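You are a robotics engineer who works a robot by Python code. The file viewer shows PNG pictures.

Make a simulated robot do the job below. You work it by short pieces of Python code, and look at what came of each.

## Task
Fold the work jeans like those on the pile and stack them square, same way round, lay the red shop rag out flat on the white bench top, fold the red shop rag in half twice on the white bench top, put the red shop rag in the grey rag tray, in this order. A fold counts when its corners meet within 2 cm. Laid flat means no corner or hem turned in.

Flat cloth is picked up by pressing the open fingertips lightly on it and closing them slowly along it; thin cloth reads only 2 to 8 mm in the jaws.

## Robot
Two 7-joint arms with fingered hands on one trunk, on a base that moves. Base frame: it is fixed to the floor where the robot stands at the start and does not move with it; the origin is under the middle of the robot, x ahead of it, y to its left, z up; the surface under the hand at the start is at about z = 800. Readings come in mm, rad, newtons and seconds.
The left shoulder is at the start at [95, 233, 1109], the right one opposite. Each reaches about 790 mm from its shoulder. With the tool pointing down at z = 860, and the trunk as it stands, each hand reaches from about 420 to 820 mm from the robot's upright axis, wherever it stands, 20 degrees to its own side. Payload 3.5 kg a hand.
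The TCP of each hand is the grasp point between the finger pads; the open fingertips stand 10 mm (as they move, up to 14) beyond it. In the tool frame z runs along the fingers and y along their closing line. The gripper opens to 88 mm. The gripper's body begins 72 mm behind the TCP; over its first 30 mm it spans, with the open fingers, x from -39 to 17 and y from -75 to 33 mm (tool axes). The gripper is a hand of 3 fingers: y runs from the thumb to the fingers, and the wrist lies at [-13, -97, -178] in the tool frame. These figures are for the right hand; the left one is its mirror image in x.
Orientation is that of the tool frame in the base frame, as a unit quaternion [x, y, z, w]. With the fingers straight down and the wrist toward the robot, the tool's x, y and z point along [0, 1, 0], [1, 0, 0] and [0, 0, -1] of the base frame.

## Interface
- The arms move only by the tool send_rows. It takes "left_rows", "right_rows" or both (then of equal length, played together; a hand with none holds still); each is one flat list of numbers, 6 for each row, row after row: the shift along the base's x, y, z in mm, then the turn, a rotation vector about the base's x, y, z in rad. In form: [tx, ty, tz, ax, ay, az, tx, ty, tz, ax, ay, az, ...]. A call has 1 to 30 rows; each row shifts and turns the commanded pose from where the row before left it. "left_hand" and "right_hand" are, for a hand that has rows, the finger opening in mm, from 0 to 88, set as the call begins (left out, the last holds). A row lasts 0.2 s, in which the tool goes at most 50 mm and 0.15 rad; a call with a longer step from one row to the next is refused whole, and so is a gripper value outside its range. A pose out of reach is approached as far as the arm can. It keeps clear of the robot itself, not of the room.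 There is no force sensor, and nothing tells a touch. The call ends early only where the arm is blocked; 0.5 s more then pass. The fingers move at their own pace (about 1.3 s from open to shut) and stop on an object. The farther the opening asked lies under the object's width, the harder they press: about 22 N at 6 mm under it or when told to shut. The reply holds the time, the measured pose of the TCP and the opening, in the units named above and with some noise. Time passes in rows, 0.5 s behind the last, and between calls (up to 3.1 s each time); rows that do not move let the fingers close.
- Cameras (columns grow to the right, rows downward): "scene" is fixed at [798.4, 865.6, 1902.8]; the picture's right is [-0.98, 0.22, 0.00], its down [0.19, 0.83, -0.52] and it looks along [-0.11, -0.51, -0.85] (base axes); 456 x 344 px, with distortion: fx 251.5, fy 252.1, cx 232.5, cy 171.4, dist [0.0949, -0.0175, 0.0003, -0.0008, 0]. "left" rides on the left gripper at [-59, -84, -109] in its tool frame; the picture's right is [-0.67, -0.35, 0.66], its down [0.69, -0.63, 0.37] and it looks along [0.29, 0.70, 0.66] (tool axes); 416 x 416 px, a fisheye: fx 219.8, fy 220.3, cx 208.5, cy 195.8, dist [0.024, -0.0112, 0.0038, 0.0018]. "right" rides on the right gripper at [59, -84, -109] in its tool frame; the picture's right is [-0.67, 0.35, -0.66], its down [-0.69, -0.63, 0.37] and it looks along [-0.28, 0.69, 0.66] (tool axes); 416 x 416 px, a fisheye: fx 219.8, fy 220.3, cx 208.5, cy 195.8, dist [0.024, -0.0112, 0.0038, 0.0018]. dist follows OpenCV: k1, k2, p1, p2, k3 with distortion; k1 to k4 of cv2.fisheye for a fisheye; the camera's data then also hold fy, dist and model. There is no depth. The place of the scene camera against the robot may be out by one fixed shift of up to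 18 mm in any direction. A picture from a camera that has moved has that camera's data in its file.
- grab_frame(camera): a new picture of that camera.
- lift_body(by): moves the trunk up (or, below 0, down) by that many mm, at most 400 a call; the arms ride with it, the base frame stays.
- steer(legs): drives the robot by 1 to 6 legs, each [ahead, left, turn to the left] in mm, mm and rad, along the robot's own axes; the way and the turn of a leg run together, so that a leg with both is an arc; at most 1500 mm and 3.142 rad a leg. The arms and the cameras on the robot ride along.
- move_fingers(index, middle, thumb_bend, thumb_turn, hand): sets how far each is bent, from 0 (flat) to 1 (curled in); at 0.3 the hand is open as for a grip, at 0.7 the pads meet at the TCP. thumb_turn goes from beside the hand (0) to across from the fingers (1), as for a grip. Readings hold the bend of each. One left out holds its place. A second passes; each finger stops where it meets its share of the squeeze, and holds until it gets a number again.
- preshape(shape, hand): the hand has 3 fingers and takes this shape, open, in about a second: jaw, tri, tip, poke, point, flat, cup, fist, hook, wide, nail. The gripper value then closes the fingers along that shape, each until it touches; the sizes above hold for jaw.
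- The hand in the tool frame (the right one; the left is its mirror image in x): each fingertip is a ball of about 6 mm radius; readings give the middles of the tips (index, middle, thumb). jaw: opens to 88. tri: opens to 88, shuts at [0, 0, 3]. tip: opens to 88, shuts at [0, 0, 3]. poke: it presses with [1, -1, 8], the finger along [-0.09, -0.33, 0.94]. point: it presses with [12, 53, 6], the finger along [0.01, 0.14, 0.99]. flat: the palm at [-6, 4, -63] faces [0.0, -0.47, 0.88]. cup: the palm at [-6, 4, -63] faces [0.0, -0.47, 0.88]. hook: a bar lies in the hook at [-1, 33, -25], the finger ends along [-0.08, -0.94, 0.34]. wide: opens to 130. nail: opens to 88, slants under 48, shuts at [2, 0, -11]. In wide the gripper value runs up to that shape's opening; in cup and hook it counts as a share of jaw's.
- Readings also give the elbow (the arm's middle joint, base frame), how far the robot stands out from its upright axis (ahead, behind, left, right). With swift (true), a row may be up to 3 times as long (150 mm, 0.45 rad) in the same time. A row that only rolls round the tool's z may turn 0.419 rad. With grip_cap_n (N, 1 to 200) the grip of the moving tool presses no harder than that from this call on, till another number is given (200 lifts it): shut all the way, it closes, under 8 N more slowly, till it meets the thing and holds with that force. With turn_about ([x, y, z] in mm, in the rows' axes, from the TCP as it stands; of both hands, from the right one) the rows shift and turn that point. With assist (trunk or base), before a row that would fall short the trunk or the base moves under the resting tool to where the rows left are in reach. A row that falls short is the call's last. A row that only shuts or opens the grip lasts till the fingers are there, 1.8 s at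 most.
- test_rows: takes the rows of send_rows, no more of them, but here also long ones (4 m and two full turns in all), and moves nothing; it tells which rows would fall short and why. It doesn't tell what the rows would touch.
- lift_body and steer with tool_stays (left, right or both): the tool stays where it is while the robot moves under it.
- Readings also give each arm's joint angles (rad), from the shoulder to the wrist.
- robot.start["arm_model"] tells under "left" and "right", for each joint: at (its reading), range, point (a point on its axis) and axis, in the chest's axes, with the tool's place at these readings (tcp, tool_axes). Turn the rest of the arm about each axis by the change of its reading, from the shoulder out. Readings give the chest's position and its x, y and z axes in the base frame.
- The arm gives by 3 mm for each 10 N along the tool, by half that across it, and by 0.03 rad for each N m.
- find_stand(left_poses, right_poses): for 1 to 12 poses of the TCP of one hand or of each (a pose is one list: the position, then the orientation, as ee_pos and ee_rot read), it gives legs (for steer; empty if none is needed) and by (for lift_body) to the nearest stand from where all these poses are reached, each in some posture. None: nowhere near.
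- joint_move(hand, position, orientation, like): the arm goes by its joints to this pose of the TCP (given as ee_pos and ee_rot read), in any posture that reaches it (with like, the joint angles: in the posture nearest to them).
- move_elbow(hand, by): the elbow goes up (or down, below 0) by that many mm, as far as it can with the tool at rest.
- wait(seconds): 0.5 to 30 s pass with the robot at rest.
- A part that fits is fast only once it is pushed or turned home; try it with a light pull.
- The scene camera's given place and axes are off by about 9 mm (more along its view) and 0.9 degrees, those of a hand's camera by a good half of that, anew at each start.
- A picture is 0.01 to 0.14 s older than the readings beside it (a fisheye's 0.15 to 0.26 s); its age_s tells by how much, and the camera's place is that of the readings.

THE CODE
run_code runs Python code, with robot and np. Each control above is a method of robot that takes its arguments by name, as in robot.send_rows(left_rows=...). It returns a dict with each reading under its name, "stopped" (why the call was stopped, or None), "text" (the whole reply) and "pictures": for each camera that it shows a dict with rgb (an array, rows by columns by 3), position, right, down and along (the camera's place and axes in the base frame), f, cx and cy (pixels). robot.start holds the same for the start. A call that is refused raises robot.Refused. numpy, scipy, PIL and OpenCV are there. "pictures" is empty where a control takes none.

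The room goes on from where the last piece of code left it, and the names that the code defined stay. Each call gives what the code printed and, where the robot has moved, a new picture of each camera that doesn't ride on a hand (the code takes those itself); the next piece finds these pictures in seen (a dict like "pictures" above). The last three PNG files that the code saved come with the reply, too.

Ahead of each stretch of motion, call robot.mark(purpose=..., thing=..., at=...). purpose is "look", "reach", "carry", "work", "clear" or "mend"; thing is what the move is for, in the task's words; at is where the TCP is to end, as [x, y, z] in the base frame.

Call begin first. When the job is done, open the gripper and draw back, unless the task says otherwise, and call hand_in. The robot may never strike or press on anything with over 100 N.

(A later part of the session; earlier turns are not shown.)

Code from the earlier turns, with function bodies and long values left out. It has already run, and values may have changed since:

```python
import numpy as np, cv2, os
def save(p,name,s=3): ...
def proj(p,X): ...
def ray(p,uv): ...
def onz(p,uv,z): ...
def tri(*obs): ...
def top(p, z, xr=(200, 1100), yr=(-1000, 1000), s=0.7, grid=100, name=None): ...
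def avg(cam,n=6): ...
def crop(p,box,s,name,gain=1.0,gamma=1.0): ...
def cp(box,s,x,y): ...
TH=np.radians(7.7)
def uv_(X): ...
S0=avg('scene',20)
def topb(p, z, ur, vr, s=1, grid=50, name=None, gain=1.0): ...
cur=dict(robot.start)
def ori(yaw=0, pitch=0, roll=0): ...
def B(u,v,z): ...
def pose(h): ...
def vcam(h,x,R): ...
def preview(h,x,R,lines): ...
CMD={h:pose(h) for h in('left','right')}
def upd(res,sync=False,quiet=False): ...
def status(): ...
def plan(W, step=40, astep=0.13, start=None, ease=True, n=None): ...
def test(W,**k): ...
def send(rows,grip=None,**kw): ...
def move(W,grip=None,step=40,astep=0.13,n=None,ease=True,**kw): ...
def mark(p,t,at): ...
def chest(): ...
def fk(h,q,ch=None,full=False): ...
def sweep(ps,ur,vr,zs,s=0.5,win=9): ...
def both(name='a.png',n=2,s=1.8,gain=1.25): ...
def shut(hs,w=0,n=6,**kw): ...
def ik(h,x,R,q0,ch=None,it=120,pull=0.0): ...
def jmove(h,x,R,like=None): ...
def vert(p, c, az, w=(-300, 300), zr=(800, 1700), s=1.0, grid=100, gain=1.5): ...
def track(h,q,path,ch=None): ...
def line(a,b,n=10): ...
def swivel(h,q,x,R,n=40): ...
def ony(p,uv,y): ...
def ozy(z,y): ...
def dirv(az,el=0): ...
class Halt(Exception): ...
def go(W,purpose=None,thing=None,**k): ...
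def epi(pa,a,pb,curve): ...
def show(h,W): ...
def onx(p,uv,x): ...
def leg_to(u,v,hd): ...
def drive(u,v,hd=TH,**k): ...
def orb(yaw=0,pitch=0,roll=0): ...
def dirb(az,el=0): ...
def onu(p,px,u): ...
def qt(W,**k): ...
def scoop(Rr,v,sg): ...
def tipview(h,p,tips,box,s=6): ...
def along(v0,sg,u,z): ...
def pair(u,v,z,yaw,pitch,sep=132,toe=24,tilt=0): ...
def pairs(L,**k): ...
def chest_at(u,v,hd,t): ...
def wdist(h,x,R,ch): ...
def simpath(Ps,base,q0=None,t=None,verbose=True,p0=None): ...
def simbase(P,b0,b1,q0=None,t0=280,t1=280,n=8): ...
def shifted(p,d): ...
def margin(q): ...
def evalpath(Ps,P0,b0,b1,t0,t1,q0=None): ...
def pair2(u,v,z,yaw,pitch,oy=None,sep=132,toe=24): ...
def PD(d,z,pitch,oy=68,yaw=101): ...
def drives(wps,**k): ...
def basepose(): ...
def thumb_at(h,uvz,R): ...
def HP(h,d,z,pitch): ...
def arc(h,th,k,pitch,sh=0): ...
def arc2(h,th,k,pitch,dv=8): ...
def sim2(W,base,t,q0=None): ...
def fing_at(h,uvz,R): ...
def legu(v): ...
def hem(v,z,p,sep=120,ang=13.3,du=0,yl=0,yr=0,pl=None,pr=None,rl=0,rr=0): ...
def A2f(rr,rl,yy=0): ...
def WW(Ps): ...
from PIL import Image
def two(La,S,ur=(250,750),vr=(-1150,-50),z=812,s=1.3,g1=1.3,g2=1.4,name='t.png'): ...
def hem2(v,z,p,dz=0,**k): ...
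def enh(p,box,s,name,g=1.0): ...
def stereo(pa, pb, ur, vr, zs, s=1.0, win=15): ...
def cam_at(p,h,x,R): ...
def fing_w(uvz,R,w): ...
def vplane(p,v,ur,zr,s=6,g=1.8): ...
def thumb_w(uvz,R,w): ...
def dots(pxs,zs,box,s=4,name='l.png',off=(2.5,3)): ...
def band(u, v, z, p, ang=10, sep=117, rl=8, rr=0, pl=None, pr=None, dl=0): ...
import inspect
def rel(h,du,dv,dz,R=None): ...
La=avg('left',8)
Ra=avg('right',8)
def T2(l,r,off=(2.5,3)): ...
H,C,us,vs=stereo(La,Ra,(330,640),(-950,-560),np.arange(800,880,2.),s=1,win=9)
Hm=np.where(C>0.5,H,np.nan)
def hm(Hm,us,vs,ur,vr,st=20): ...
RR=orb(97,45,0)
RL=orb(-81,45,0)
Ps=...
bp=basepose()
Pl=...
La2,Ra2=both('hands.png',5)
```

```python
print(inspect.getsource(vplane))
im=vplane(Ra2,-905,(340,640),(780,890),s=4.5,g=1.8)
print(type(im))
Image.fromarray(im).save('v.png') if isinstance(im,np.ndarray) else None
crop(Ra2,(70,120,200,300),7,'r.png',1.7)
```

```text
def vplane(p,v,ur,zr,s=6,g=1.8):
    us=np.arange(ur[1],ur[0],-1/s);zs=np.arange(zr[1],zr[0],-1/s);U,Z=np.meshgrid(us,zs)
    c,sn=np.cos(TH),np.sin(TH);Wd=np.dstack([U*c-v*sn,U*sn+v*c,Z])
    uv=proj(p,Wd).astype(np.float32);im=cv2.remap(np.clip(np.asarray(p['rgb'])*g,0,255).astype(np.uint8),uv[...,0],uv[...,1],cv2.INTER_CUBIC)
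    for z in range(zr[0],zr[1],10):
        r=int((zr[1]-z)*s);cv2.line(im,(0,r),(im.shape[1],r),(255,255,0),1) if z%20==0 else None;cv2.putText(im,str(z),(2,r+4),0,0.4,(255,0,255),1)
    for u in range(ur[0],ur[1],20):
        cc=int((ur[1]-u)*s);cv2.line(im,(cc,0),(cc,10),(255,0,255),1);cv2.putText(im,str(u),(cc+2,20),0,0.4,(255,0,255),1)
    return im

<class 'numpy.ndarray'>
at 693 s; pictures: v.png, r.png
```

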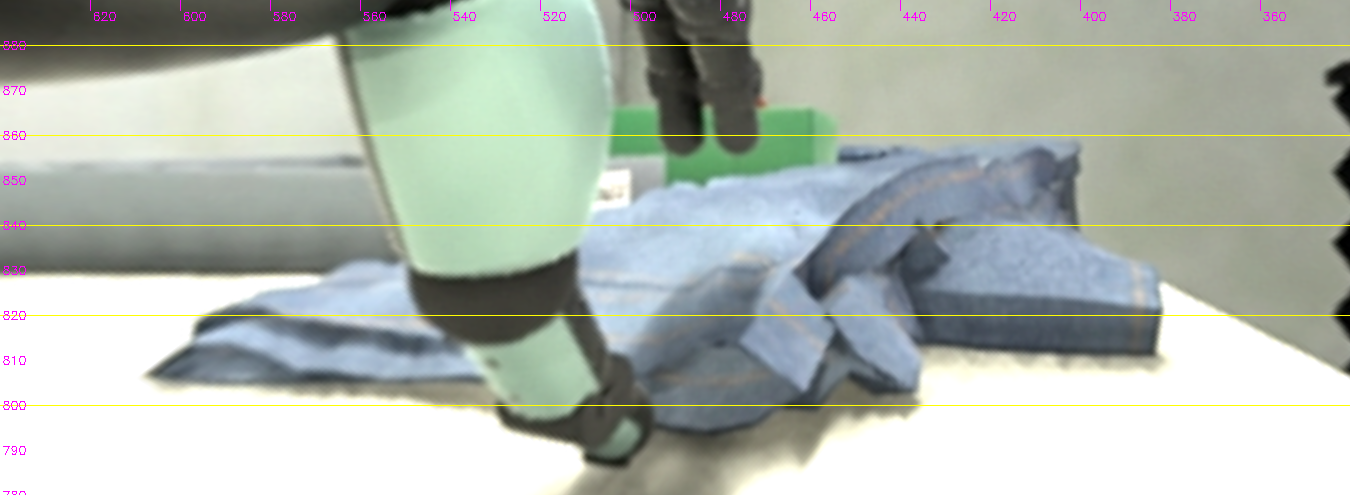

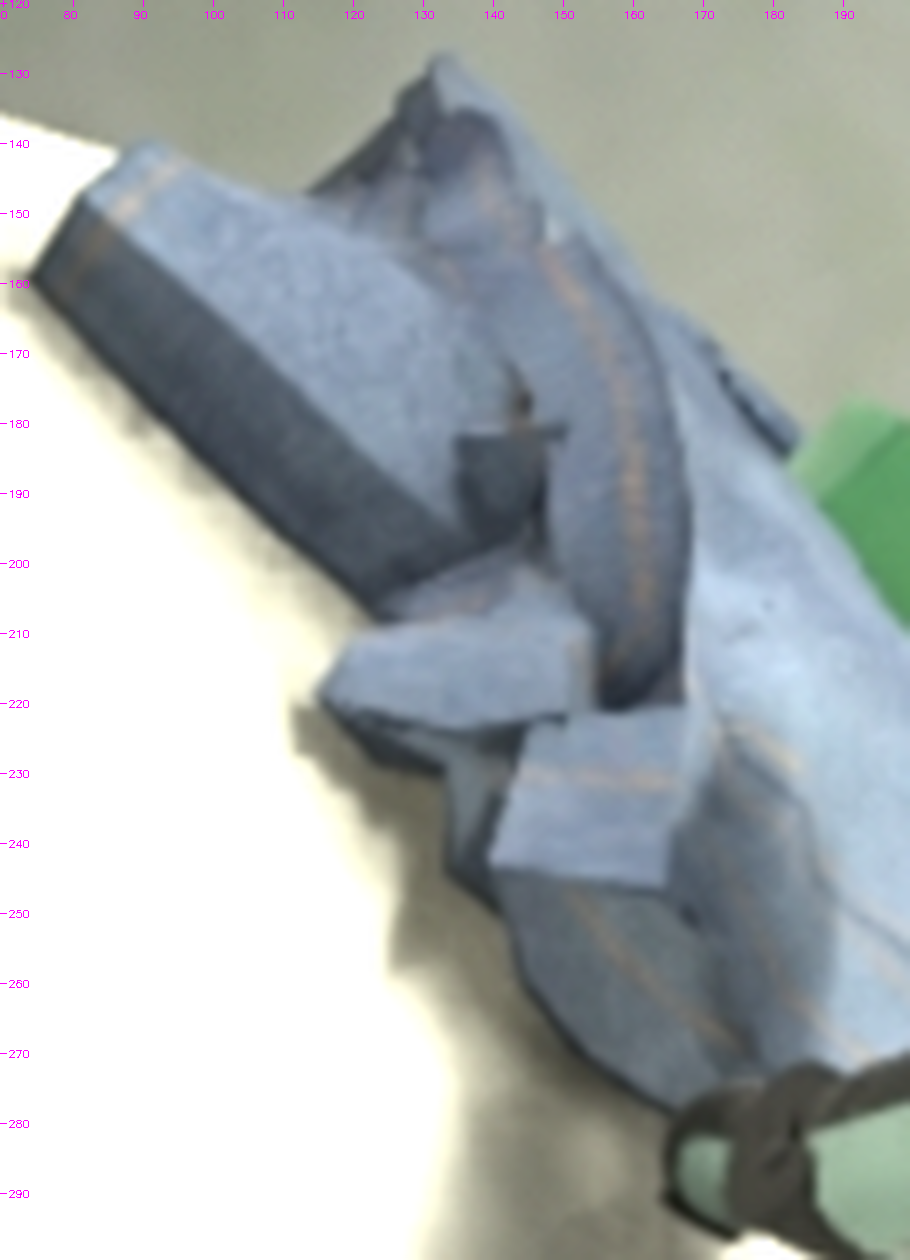

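```python
RLl=orb(3,42,0)
W={'left':[(B(405,-800,930),orb(2,12,0)),(thumb_w((398,-886,830),RLl,52),RLl),(thumb_w((404,-885,812),RLl,52),RLl)],
   'right':[(thumb_w((498,-955,812),RR,60),RR),(thumb_w((500,-962,811),RR,60),RR),(None,None)]}
print(qt(W))
go(W,'reach','work jeans',grip={'left':52},step=32)
status()
La2,Ra2=both('hands.png',5)
crop(La2,(130,150,330,350),5,'l.png',1.6)
```

```text
every row is in reach
left [ 539.9 -823.2  834.9] bench [ 424.7 -888.1  834.9] w 50.5 err [-1.2 -4.5 -1.4] 0.003 elbow [395.8, -577.2, 994.3] q [ 1.18 -0.04 -1.81  1.65  0.69 -2.53  2.95]
right [ 617.2 -864.8  840.7] bench [ 495.8 -939.7  840.7] w 59.4 err [-1.1 -1.7  1.4] 0.006 elbow [414.4, -1161.3, 943.6] q [ 0.39  0.71 -0.29  1.39  2.68 -1.6  -1.14]
t 696.2 base [147.7, -795.8, 0.274] trunk [-239.0, 215.0] chest [158.5, -800.4, 1161.8]
at 696 s; pictures: scene, hands.png, l.png
```

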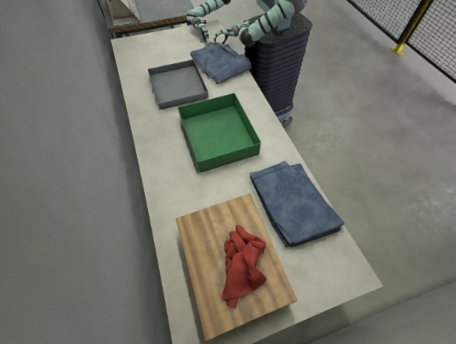

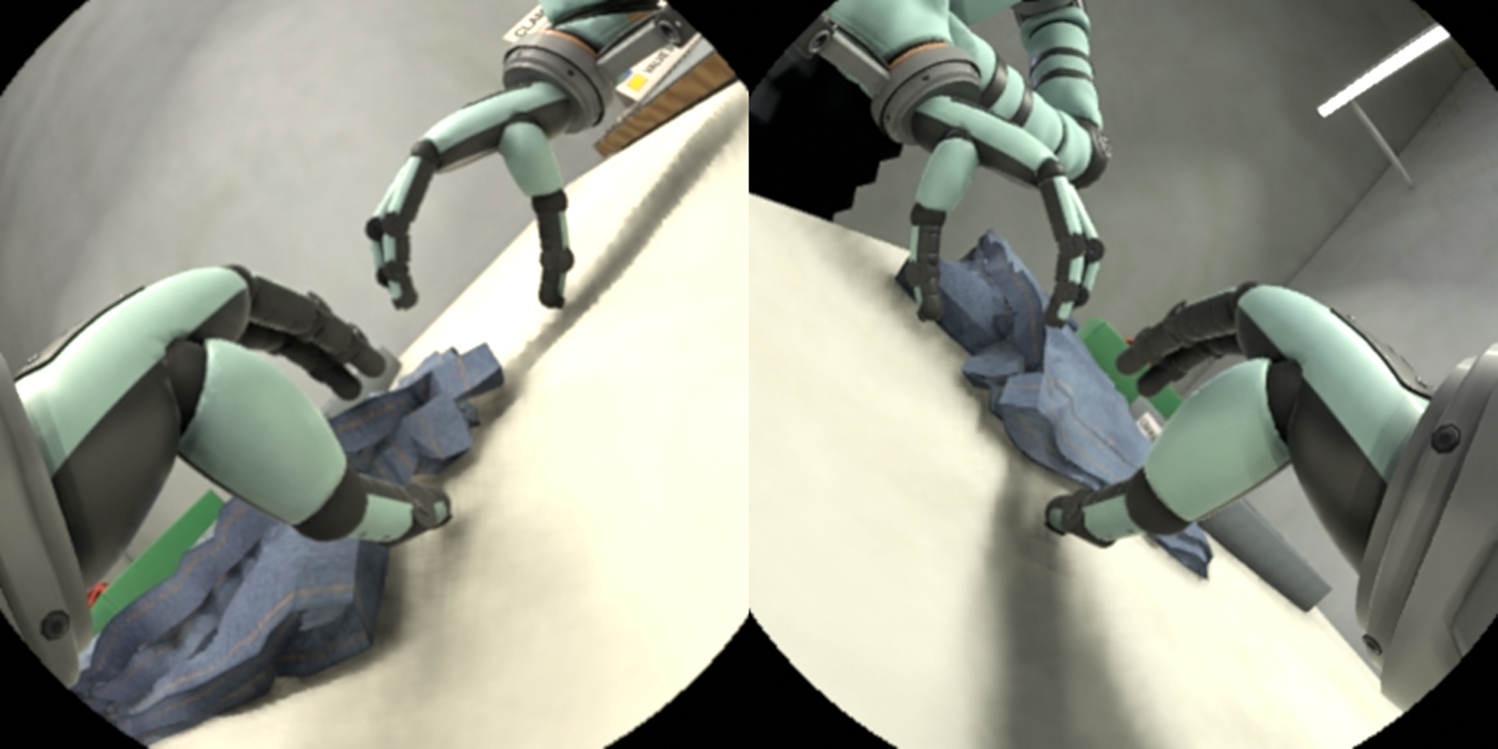

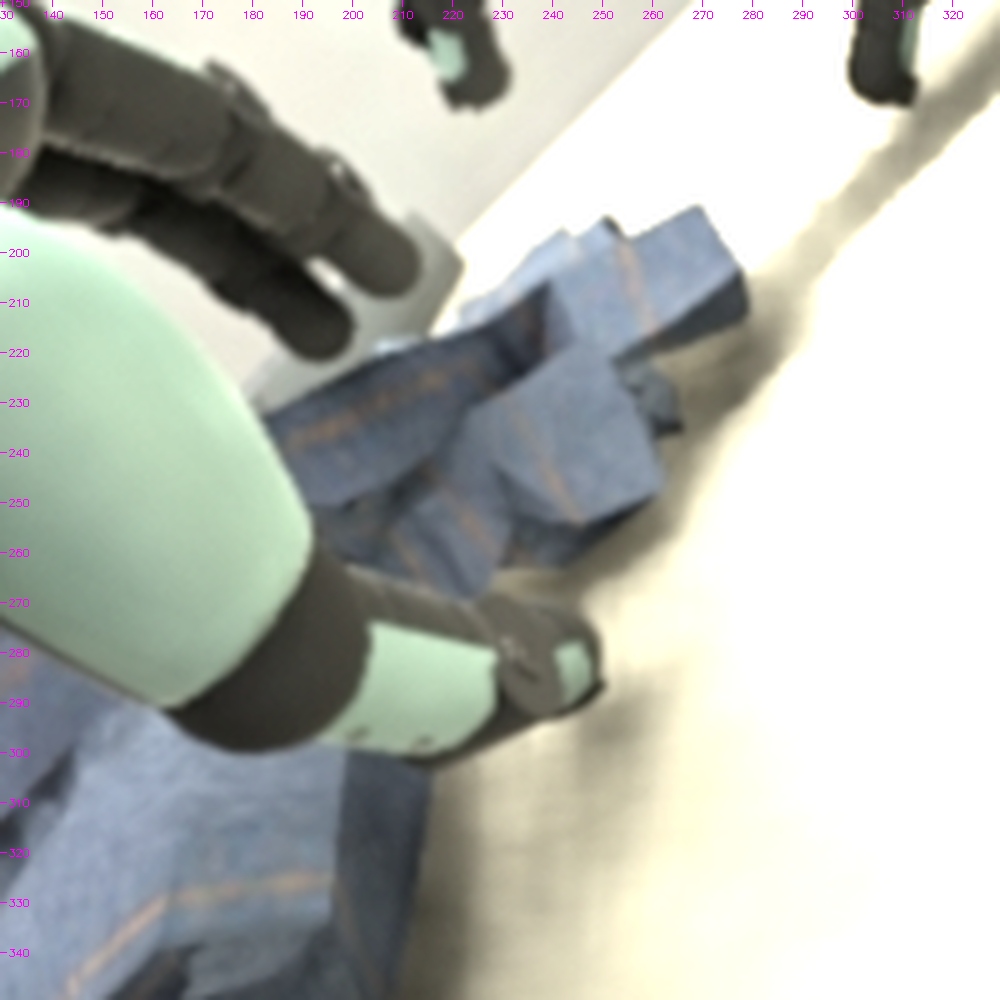

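```python
def uplane(p,u,vr,zr,s=6,g=1.8):
    vs=np.arange(vr[1],vr[0],-1/s);zs=np.arange(zr[1],zr[0],-1/s);V,Z=np.meshgrid(vs,zs)
    c,sn=np.cos(TH),np.sin(TH);Wd=np.dstack([u*c-V*sn,u*sn+V*c,Z])
    uv=proj(p,Wd).astype(np.float32);im=cv2.remap(np.clip(np.asarray(p['rgb'])*g,0,255).astype(np.uint8),uv[...,0],uv[...,1],cv2.INTER_CUBIC)
    for z in range(zr[0],zr[1],10):
        r=int((zr[1]-z)*s);cv2.line(im,(0,r),(im.shape[1],r),(255,255,0),1) if z%20==0 else None;cv2.putText(im,str(z),(2,r+4),0,0.4,(255,0,255),1)
    for v in range(vr[0],vr[1],20):
        cc=int((vr[1]-v)*s);cv2.line(im,(cc,0),(cc,10),(255,0,255),1);cv2.putText(im,str(v),(cc+2,20),0,0.4,(255,0,255),1)
    return im
a=uplane(La2,436,(-960,-800),(780,880),s=7,g=1.7)
b=vplane(Ra2,-885,(360,520),(780,880),s=7,g=1.7)
Image.fromarray(np.vstack([a,b[:,::-1]*0+b])).save('v.png')
def tips(h):
    p,R=pose(h);return [uv_(p+R.apply(t)).round(1) for t in cur[h+'_fingertips']]
print(tips('left'),tips('right'))
```

```text
[array([ 450.6, -891.2,  854.1]), array([ 450. , -877.6,  853.5]), array([ 402. , -889.3,  811.3])] [array([ 487. , -913.2,  863.6]), array([ 501.1, -910.9,  864. ]), array([ 499.7, -964.4,  813.1])]
at 696 s; pictures: v.png
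```

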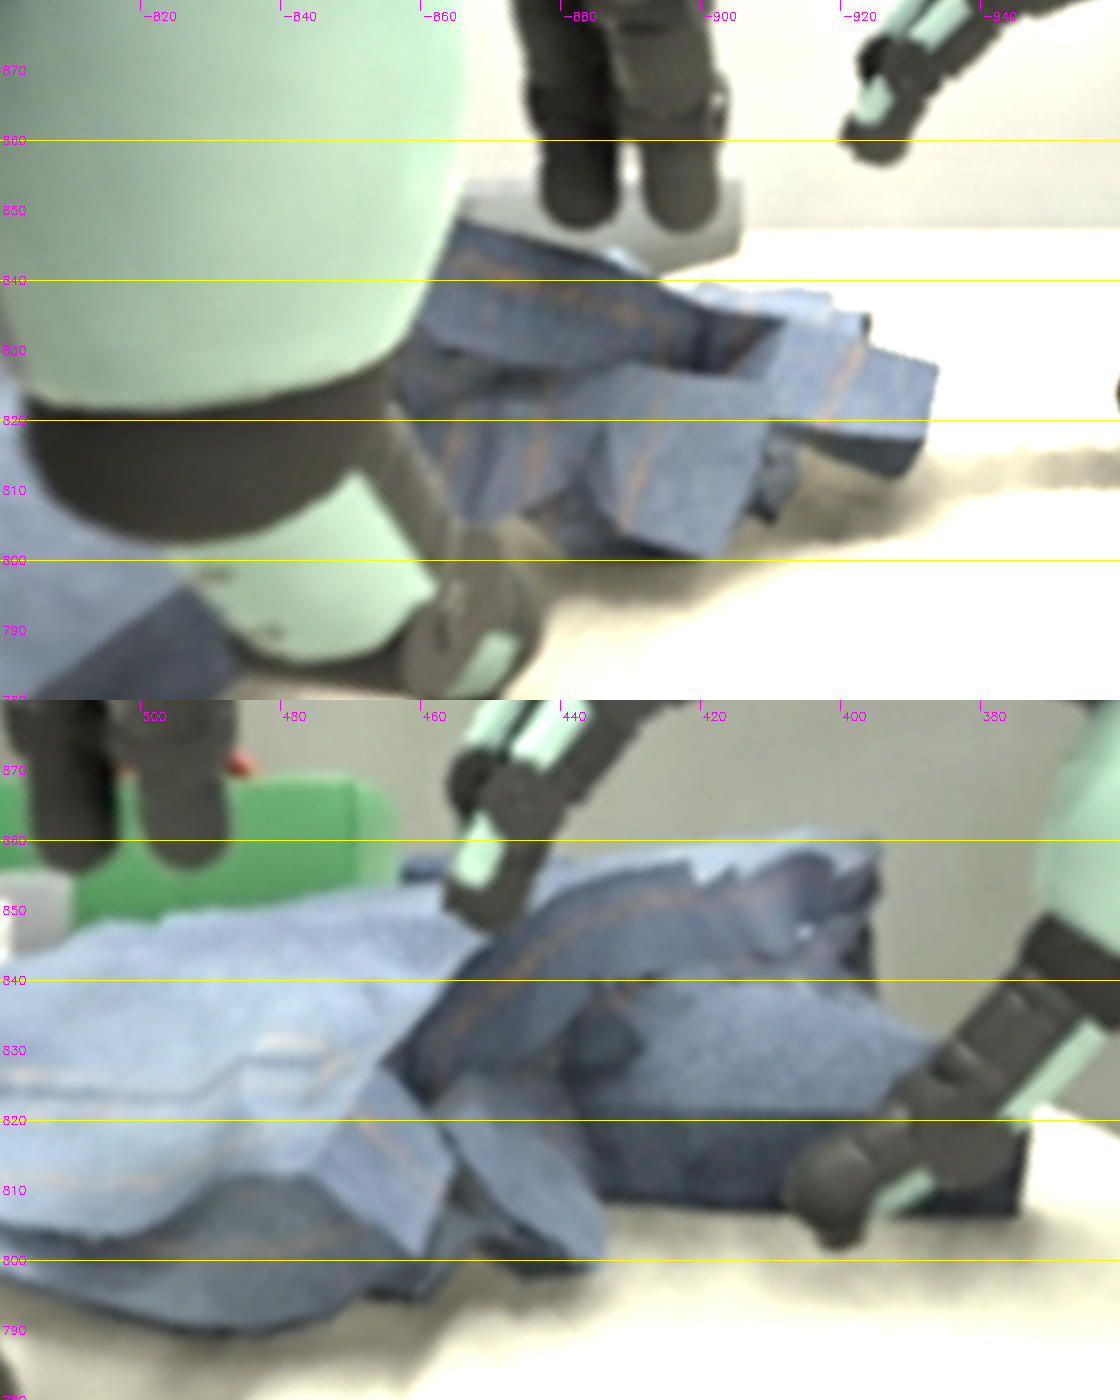

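```python
RLl=orb(3,47,0)
W={'left':[(thumb_w((420,-874,809),RLl,56),RLl),(thumb_w((447,-872,808),RLl,56),RLl)]}
go(W,'reach','work jeans',grip={'left':56},step=12)
print(tips('left'))
def close_still(h,w0,w1,low='thumb',n=None,cap=10,extra=None,tail=3):
    # rows that keep the lower digit still while the hand closes (about 13.5 mm of opening a row)
    p,R=CMD[h];y=R.apply([0,1,0]);d=(w0-w1)/2*(-1 if low=='thumb' else 1)*y
    n=n or int(np.ceil((w0-w1)/11))
    r=np.zeros((n+tail,6));r[:n,:3]=d/n
    if extra is not None: r[:n,:3]+=np.array(extra)/n
    return r
La2,Ra2=both('hands.png',3)
b=vplane(Ra2,-880,(380,540),(780,880),s=7,g=1.7)
Image.fromarray(b).save('v.png')
```

```text
[array([ 494. , -876.1,  857.6]), array([ 493.8, -861.4,  859.2]), array([ 445.9, -871.9,  808.3])]
at 698 s; pictures: scene, hands.png, v.png
```

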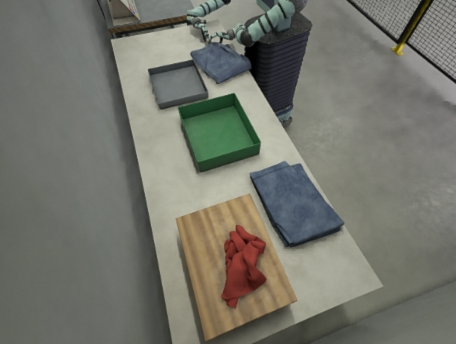

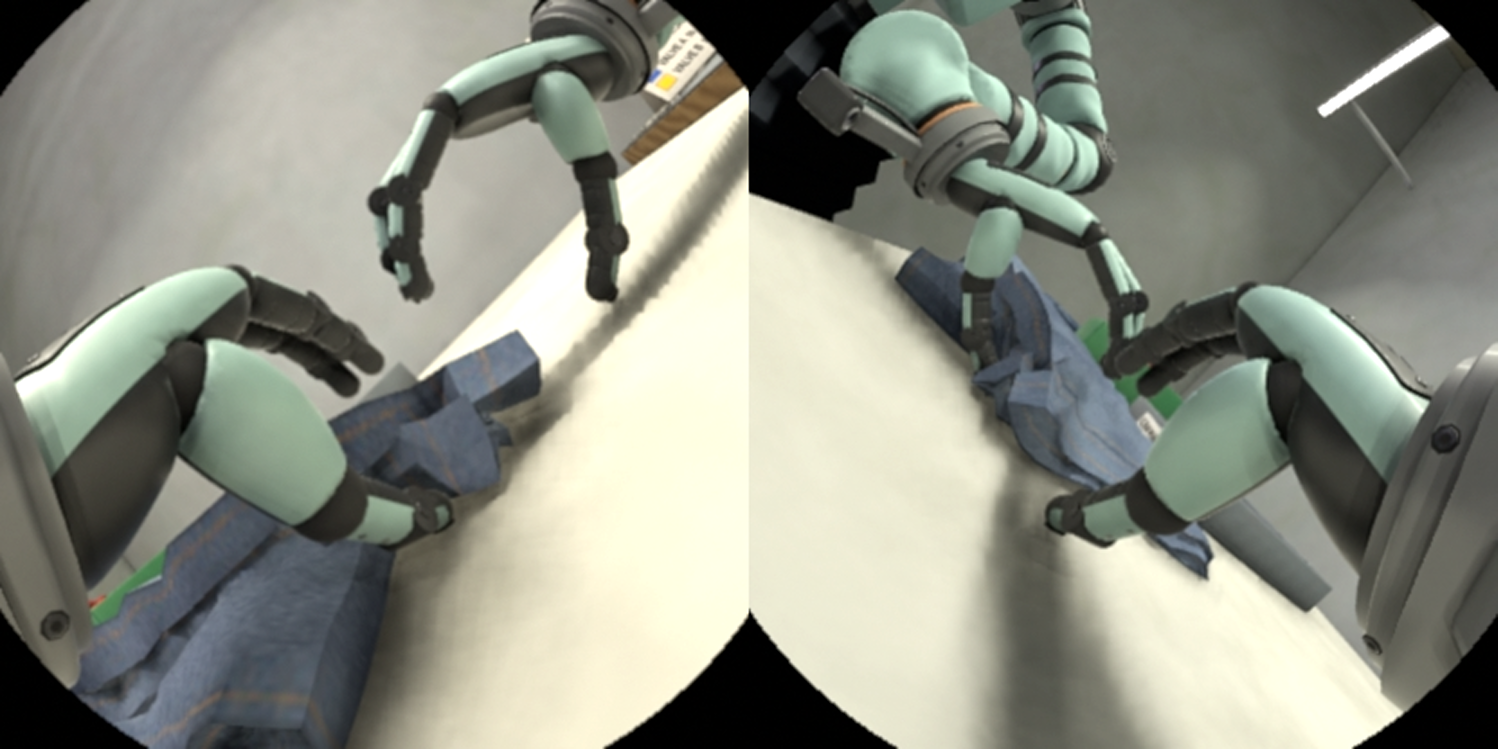

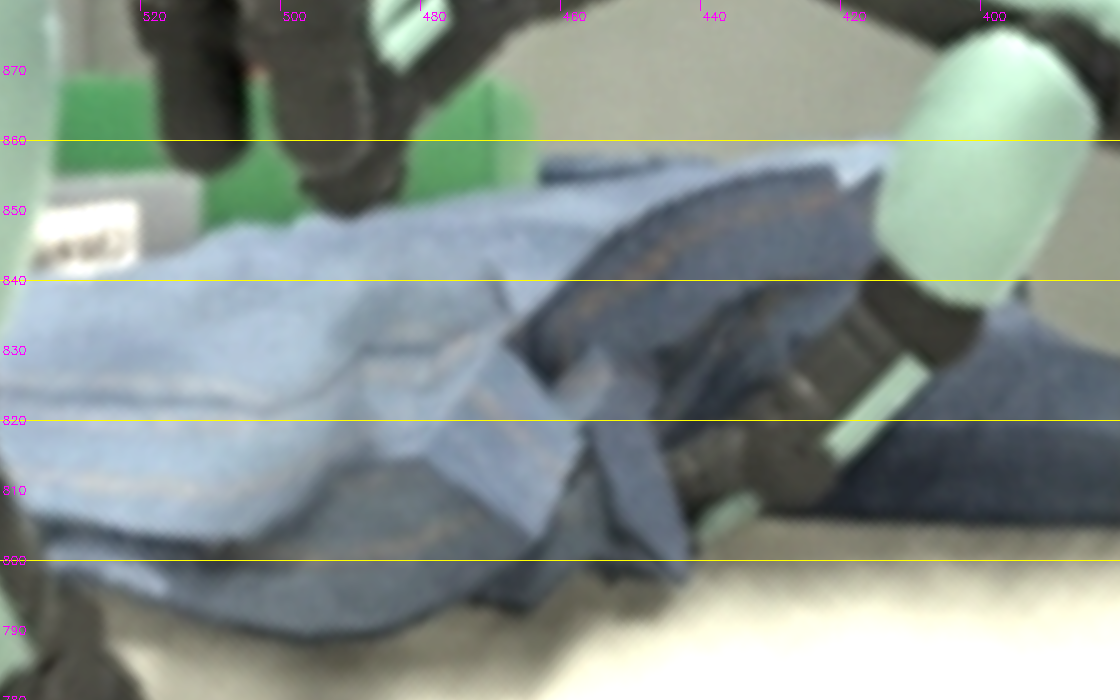

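```python
mark('work','work jeans',B(452,-874,860))
r=close_still('left',56,6,n=6,tail=3)
ok=send({'left':r},grip={'left':0},grip_cap_n=8)
print(cur['left_gripper_width'],tips('left'))
if ok:
    p,R=CMD['left'];u=uv_(p)
    go({'left':[(B(u[0]-3,u[1]+2,u[2]+20),None),(B(u[0]-5,u[1]+6,u[2]+44),orb(3,45,0))]},step=12,grip_cap_n=8)
status()
La2,Ra2=both('hands.png',3)
b=vplane(Ra2,-885,(380,560),(780,900),s=6,g=1.7)
Image.fromarray(b).save('v.png')
```

```text
0.5 [array([ 458.3, -879.3,  819.2]), array([ 458.8, -862.7,  818.7]), array([ 445.9, -873.7,  806.3])]
left [ 558.4 -798.   859.5] bench [ 446.4 -865.6  859.5] w 0.5 err [-0.2  0.2 -1.9] 0.007 elbow [362.3, -536.0, 954.3] q [ 0.98  0.08 -1.6   1.74  0.22 -2.29  2.49]
right [ 617.2 -864.9  840.7] bench [ 495.8 -939.8  840.7] w 59.4 err [-1.1 -1.8  1.4] 0.006 elbow [413.0, -1163.0, 941.2] q [ 0.39  0.71 -0.29  1.39  2.68 -1.6  -1.14]
t 701.3 base [147.7, -795.8, 0.274] trunk [-239.0, 215.0] chest [158.8, -800.3, 1161.4]
at 701 s; pictures: scene, hands.png, v.png
```

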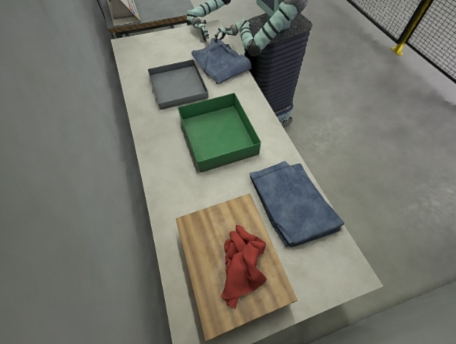

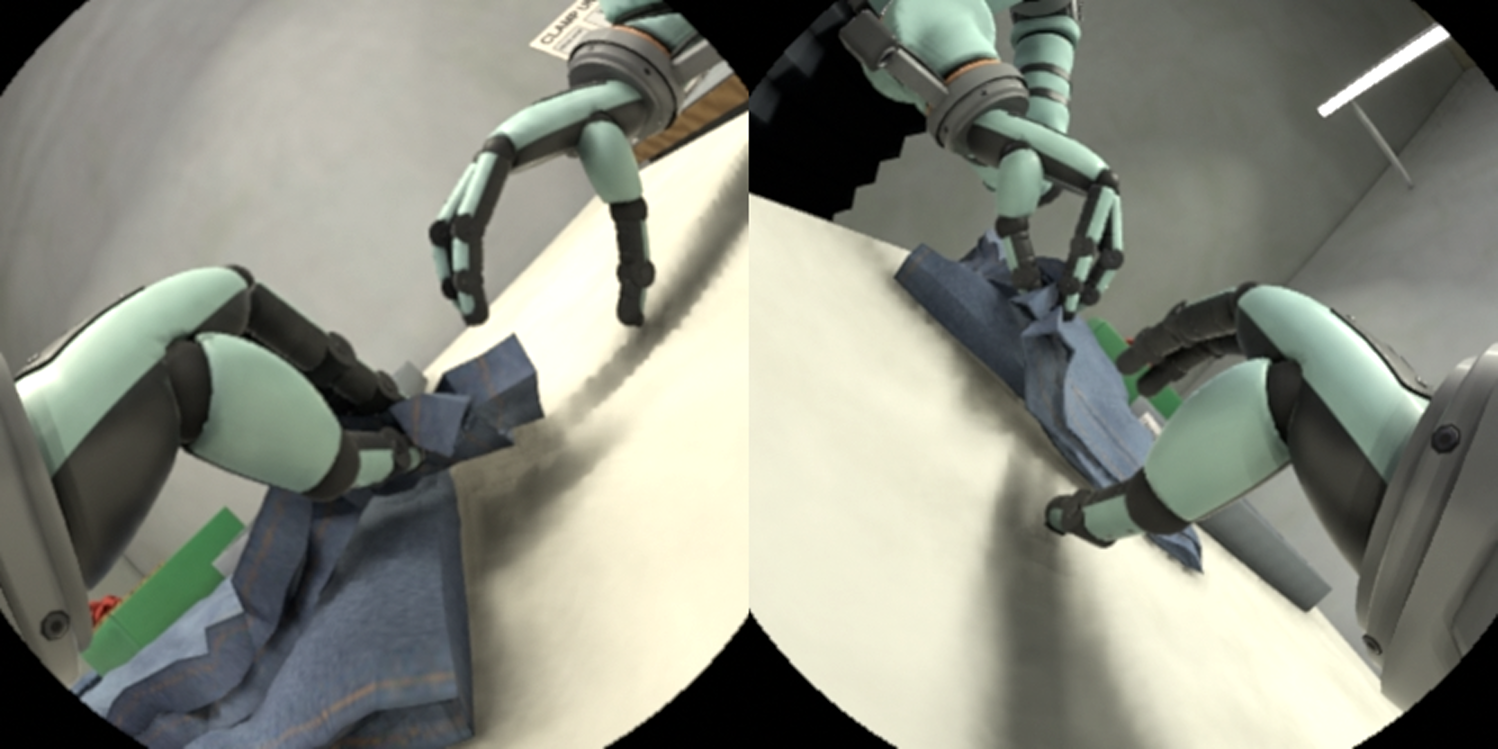

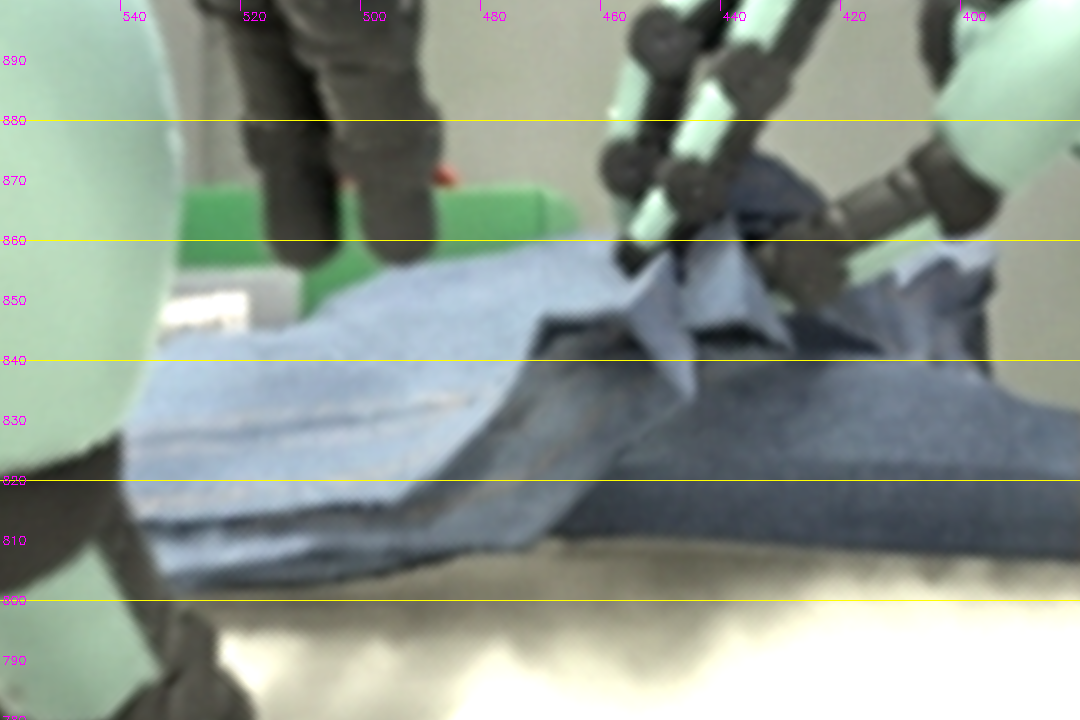

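```python
RR=orb(97,52,0)
p,R=CMD['left'];u=uv_(p)
W={'left':[(B(u[0]+1,u[1]+2,u[2]+15),None),(B(u[0]+2,u[1]+3,u[2]+24),None)],
   'right':[(thumb_w((497,-950,813),orb(97,49),80),orb(97,49)),(thumb_w((494,-925,808),RR,84),RR)]}
go(W,'reach','work jeans',grip={'right':84},step=12,grip_cap_n=8)
print(tips('left'),tips('right'))
La2,Ra2=both('hands.png',3)
b=vplane(Ra2,-885,(380,560),(780,900),s=6,g=1.7)
Image.fromarray(b).save('v.png')
```

```text
[array([ 452.4, -872.1,  883.6]), array([ 453.9, -855.5,  885. ]), array([ 441.2, -865.3,  873.2])] [array([ 483.1, -867.7,  882.8]), array([ 496.8, -866. ,  883.7]), array([ 494.5, -926.6,  807.3])]
at 703 s; pictures: scene, hands.png, v.png
```

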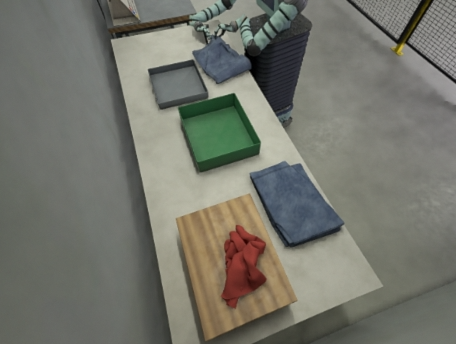

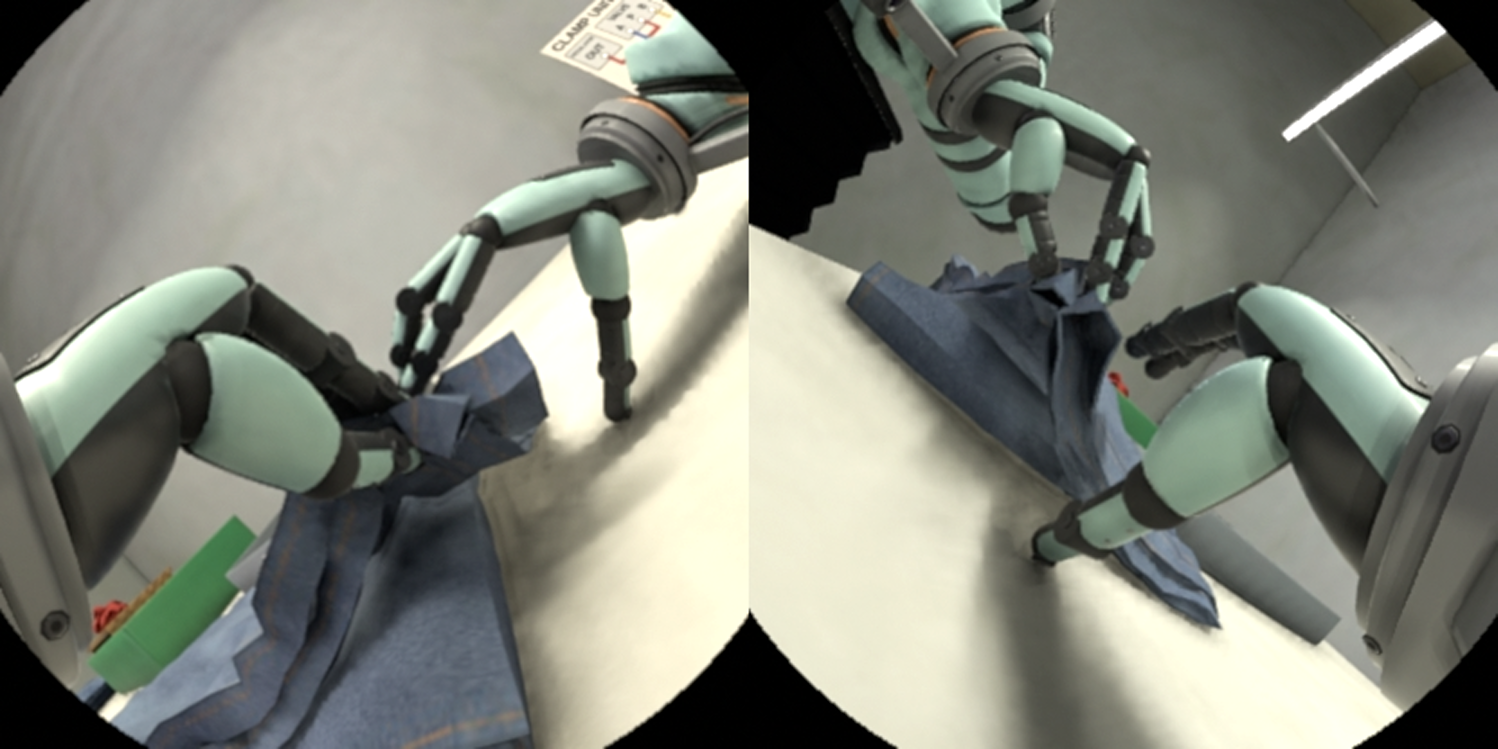

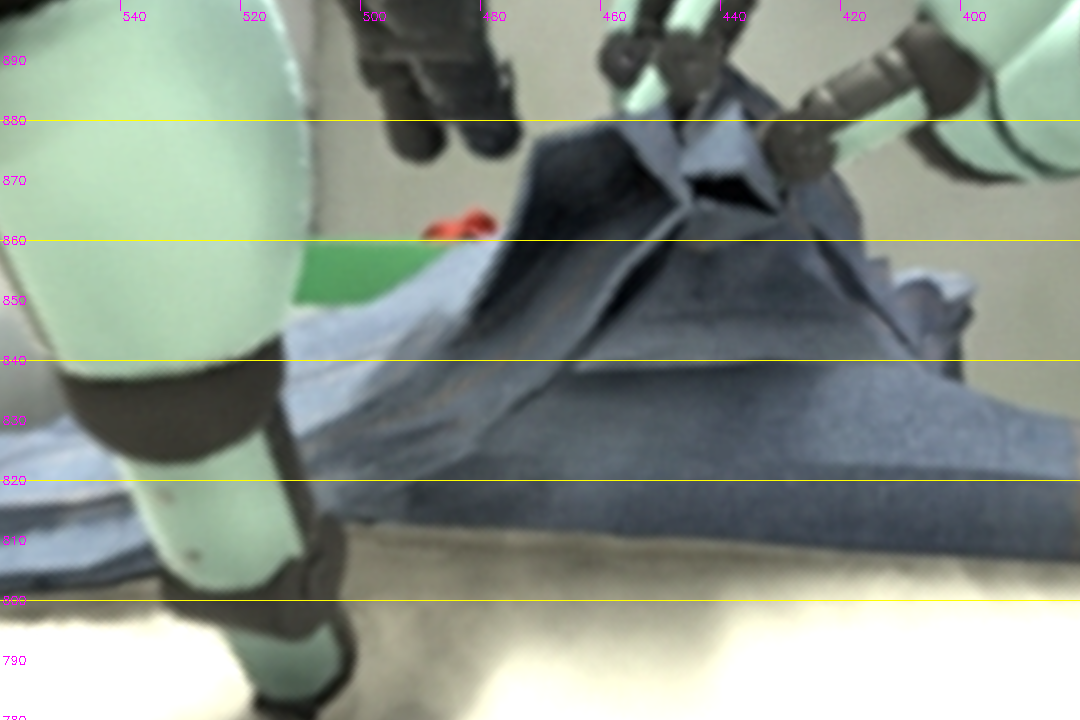

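```python
W={'right':[(thumb_w((488,-895,807.5),RR,84),RR),(thumb_w((484,-846,807.5),RR,84),RR)]}
go(W,'reach','work jeans',step=14)
print(tips('left'),tips('right'))
La2,Ra2=both('hands.png',3)
b=vplane(Ra2,-855,(360,560),(780,900),s=5,g=1.7)
a=uplane(La2,484,(-940,-740),(780,900),s=5,g=1.7)
Image.fromarray(np.vstack([a,b])).save('v.png')
```

```text
[array([ 452.3, -871.8,  883.5]), array([ 453.8, -855.2,  884.9]), array([ 441. , -865. ,  873.1])] [array([ 472.2, -790.4,  883.2]), array([ 485.9, -788.7,  884. ]), array([ 483.9, -849.2,  808.4])]
at 705 s; pictures: scene, hands.png, v.png
```

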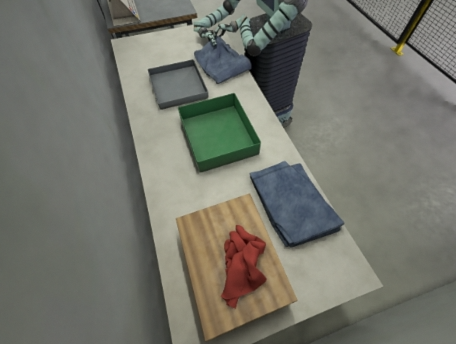

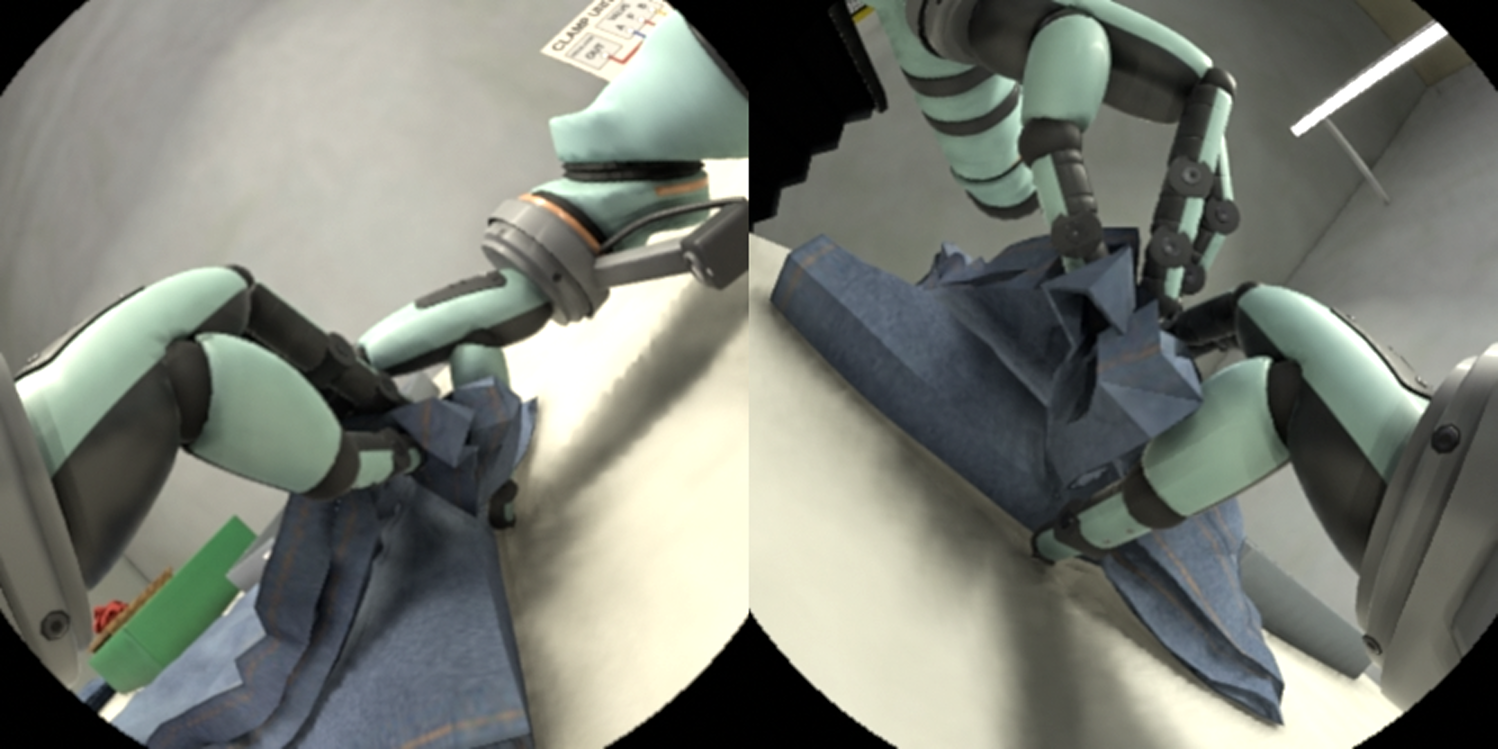

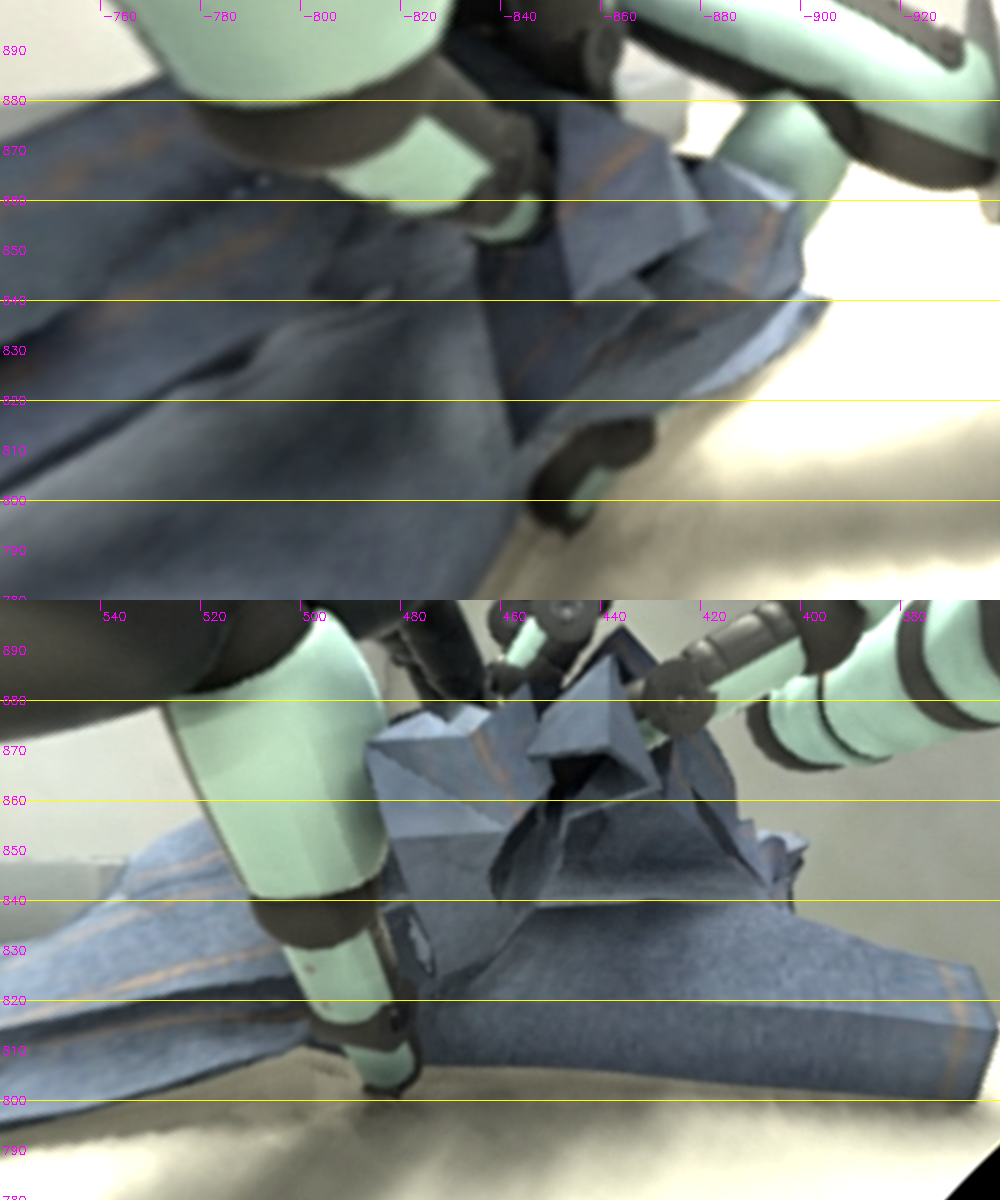

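```python
RL=orb(-81,52,0)
W1={'left':[(B(447,-866,856),None),(B(447,-868,842),None)]}
W2={'left':[(B(438,-868,833),None),(B(415,-870,838),None),(B(392,-868,862),None)]}
W3={'left':[(B(385,-820,925),orb(-5,30,0)),(B(415,-620,950),orb(-40,20,0)),(B(424,-520,885),orb(-72,42,0)),(thumb_w((426,-515,810),RL,60),RL)]}
print(qt({'left':W1['left']+W2['left']+W3['left']}))
simpath([{'left':w} for w in W1['left']+W2['left']+W3['left']],basepose(),t=65)
```

```text
left hand would fall short: row 8, 9, 10, 11, 12, 13, 14 (row 8: joint 4 at its end (1 is at the shoulder); short by 8.0 mm and 0.017 rad; another posture of the arm reac
Traceback (most recent call last):
  File "code272", line 6, in <module>
    simpath([{'left':w} for w in W1['left']+W2['left']+W3['left']],basepose(),t=65)
    ~~~~~~~^^^^^^^^^^^^^^^^^^^^^^^^^^^^^^^^^^^^^^^^^^^^^^^^^^^^^^^^^^^^^^^^^^^^^^^^
  File "code94", line 9, in simpath
    q,e,a=track(h,q,line(p,P[h]),ch);p=P[h]
                    ~~~~^^^^^^^^
  File "code28", line 6, in line
    sl=Slerp([0,1],Rot.concatenate([a[1],b[1]])); return [(np.array(a[0])*(1-s)+np.array(b[0])*s,sl(s)) for s in np.linspace(0,1,n+1)[1:]]
                   ~~~~~~~~~~~~~~~^^^^^^^^^^^^^
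TypeError: input must contain Rotation objects only
at 705 s; pictures: scene
```

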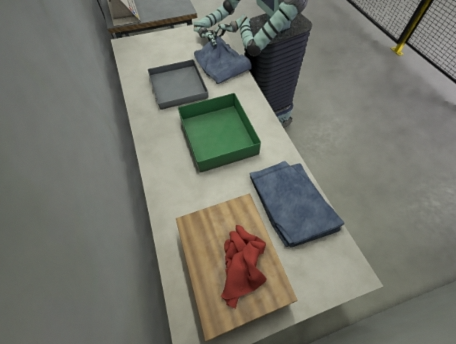

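```python
Rc=CMD['left'][1]
W1={'left':[(B(447,-866,856),Rc),(B(447,-868,842),Rc)]}
W2={'left':[(B(438,-868,833),Rc),(B(415,-870,838),Rc),(B(396,-868,865),Rc)]}
for via in([(B(410,-840,905),orb(-8,35,0)),(B(470,-660,915),orb(-45,30,0)),(B(440,-525,880),orb(-75,45,0))],
           [(B(405,-845,905),orb(-15,38,0)),(B(450,-700,910),orb(-55,40,0)),(B(435,-530,885),orb(-80,48,0))]):
    W3={'left':via+[(thumb_w((426,-515,810),RL,60),RL)]}
    print(qt({'left':W1['left']+W2['left']+W3['left']}))
    simpath([{'left':w} for w in W2['left'][-1:]+W3['left']],basepose(),t=65)
```

```text
every row is in reach
left [ 396. -868.  865.] [ 0.86  0.04 -1.62  1.81  0.16 -2.42  2.48] 0 0.0 wd 415 elb [ 258. -584.  929.]
left [ 410. -840.  905.] [ 1.03  0.26 -1.52  2.13  0.4  -2.24  2.31] 0 0.0 wd 338 elb [ 303. -524.  977.]
left [ 470. -660.  915.] [ 1.5   1.21 -1.89  2.18 -0.56 -0.49  2.28] 0 0.0 wd 328 elb [ 251. -322. 1190.]
left [ 440. -525.  880.] [ 1.72  1.09 -2.55  1.61 -1.72 -1.52  2.98] 67 0.98 wd 472 elb [ 277. -347. 1219.]
left [ 429. -535.  841.] [ 1.52  0.95 -2.55  1.39 -1.63 -1.81  2.98] 46 1.06 wd 513 elb [ 296. -362. 1159.]
every row is in reach
left [ 396. -868.  865.] [ 0.86  0.04 -1.62  1.81  0.16 -2.42  2.48] 0 0.0 wd 415 elb [ 258. -584.  929.]
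left [ 405. -845.  905.] [ 1.14  0.32 -1.63  2.17  0.33 -2.12  2.35] 0 0.0 wd 330 elb [ 322. -514. 1006.]
left [ 450. -700.  910.] [ 1.63  1.04 -2.17  2.11 -1.07 -0.79  2.88] 0 0.0 wd 343 elb [ 291. -357. 1199.]
left [ 435. -530.  885.] [ 1.71  1.06 -2.55  1.57 -1.71 -1.65  2.98] 70 1.06 wd 483 elb [ 284. -352. 1215.]
left [ 429. -535.  841.] [ 1.52  0.95 -2.55  1.39 -1.63 -1.81  2.98] 46 1.06 wd 513 elb [ 296. -362. 1159.]
at 705 s; pictures: scene
```

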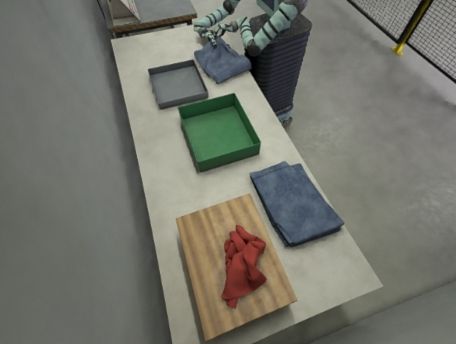

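```python
for via in([(B(415,-845,905),orb(3,30,0)),(B(465,-710,920),orb(0,8,0)),(B(465,-570,915),orb(-35,12,0)),(B(435,-515,875),orb(-70,38,0))],
           [(B(415,-845,905),orb(3,30,0)),(B(470,-690,915),orb(-5,10,0)),(B(450,-540,900),orb(-50,22,0))]):
    W3={'left':via+[(thumb_w((426,-515,810),RL,60),RL)]}
    print(qt({'left':W1['left']+W2['left']+W3['left']}))
    simpath([{'left':w} for w in W2['left'][-1:]+W3['left']],basepose(),t=65)
```

```text
every row is in reach
left [ 396. -868.  865.] [ 0.86  0.04 -1.62  1.81  0.16 -2.42  2.48] 0 0.0 wd 415 elb [ 258. -584.  929.]
left [ 415. -845.  905.] [ 0.87  0.1  -1.34  2.02  0.45 -2.43  2.27] 0 0.0 wd 363 elb [ 268. -565.  937.]
left [ 465. -710.  920.] [ 0.9   0.54 -0.92  2.2   1.02 -2.16  1.93] 0 0.0 wd 315 elb [ 276. -436.  986.]
left [ 465. -570.  915.] [ 0.72  1.27 -0.79  2.18  1.18 -0.81  0.62] 0 0.0 wd 323 elb [ 159. -285. 1094.]
left [ 435. -515.  875.] [ 0.34  1.08 -0.44  1.62  2.76 -1.16 -1.28] 0 0.0 wd 449 elb [ 105. -302. 1016.]
left [ 429. -535.  841.] [ 0.36  0.69 -0.21  1.27  2.84 -1.79 -1.15] 0 0.0 wd 513 elb [ 132. -374.  936.]
every row is in reach
left [ 396. -868.  865.] [ 0.86  0.04 -1.62  1.81  0.16 -2.42  2.48] 0 0.0 wd 415 elb [ 258. -584.  929.]
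left [ 415. -845.  905.] [ 0.87  0.1  -1.34  2.02  0.45 -2.43  2.27] 0 0.0 wd 363 elb [ 268. -565.  937.]
left [ 470. -690.  915.] [ 0.98  0.74 -1.04  2.24  0.94 -1.86  1.85] 0 0.0 wd 307 elb [ 276. -391. 1028.]
left [ 450. -540.  900.] [ 1.57  1.47 -2.05  2.04  0.88  0.25  0.36] 0 0.0 wd 360 elb [ 187. -290. 1224.]
left [ 429. -535.  841.] [ 1.22  1.08 -2.04  1.29  0.09  1.62  0.05] 0 0.0 wd 513 elb [ 249. -327. 1112.]
at 705 s; pictures: scene
```

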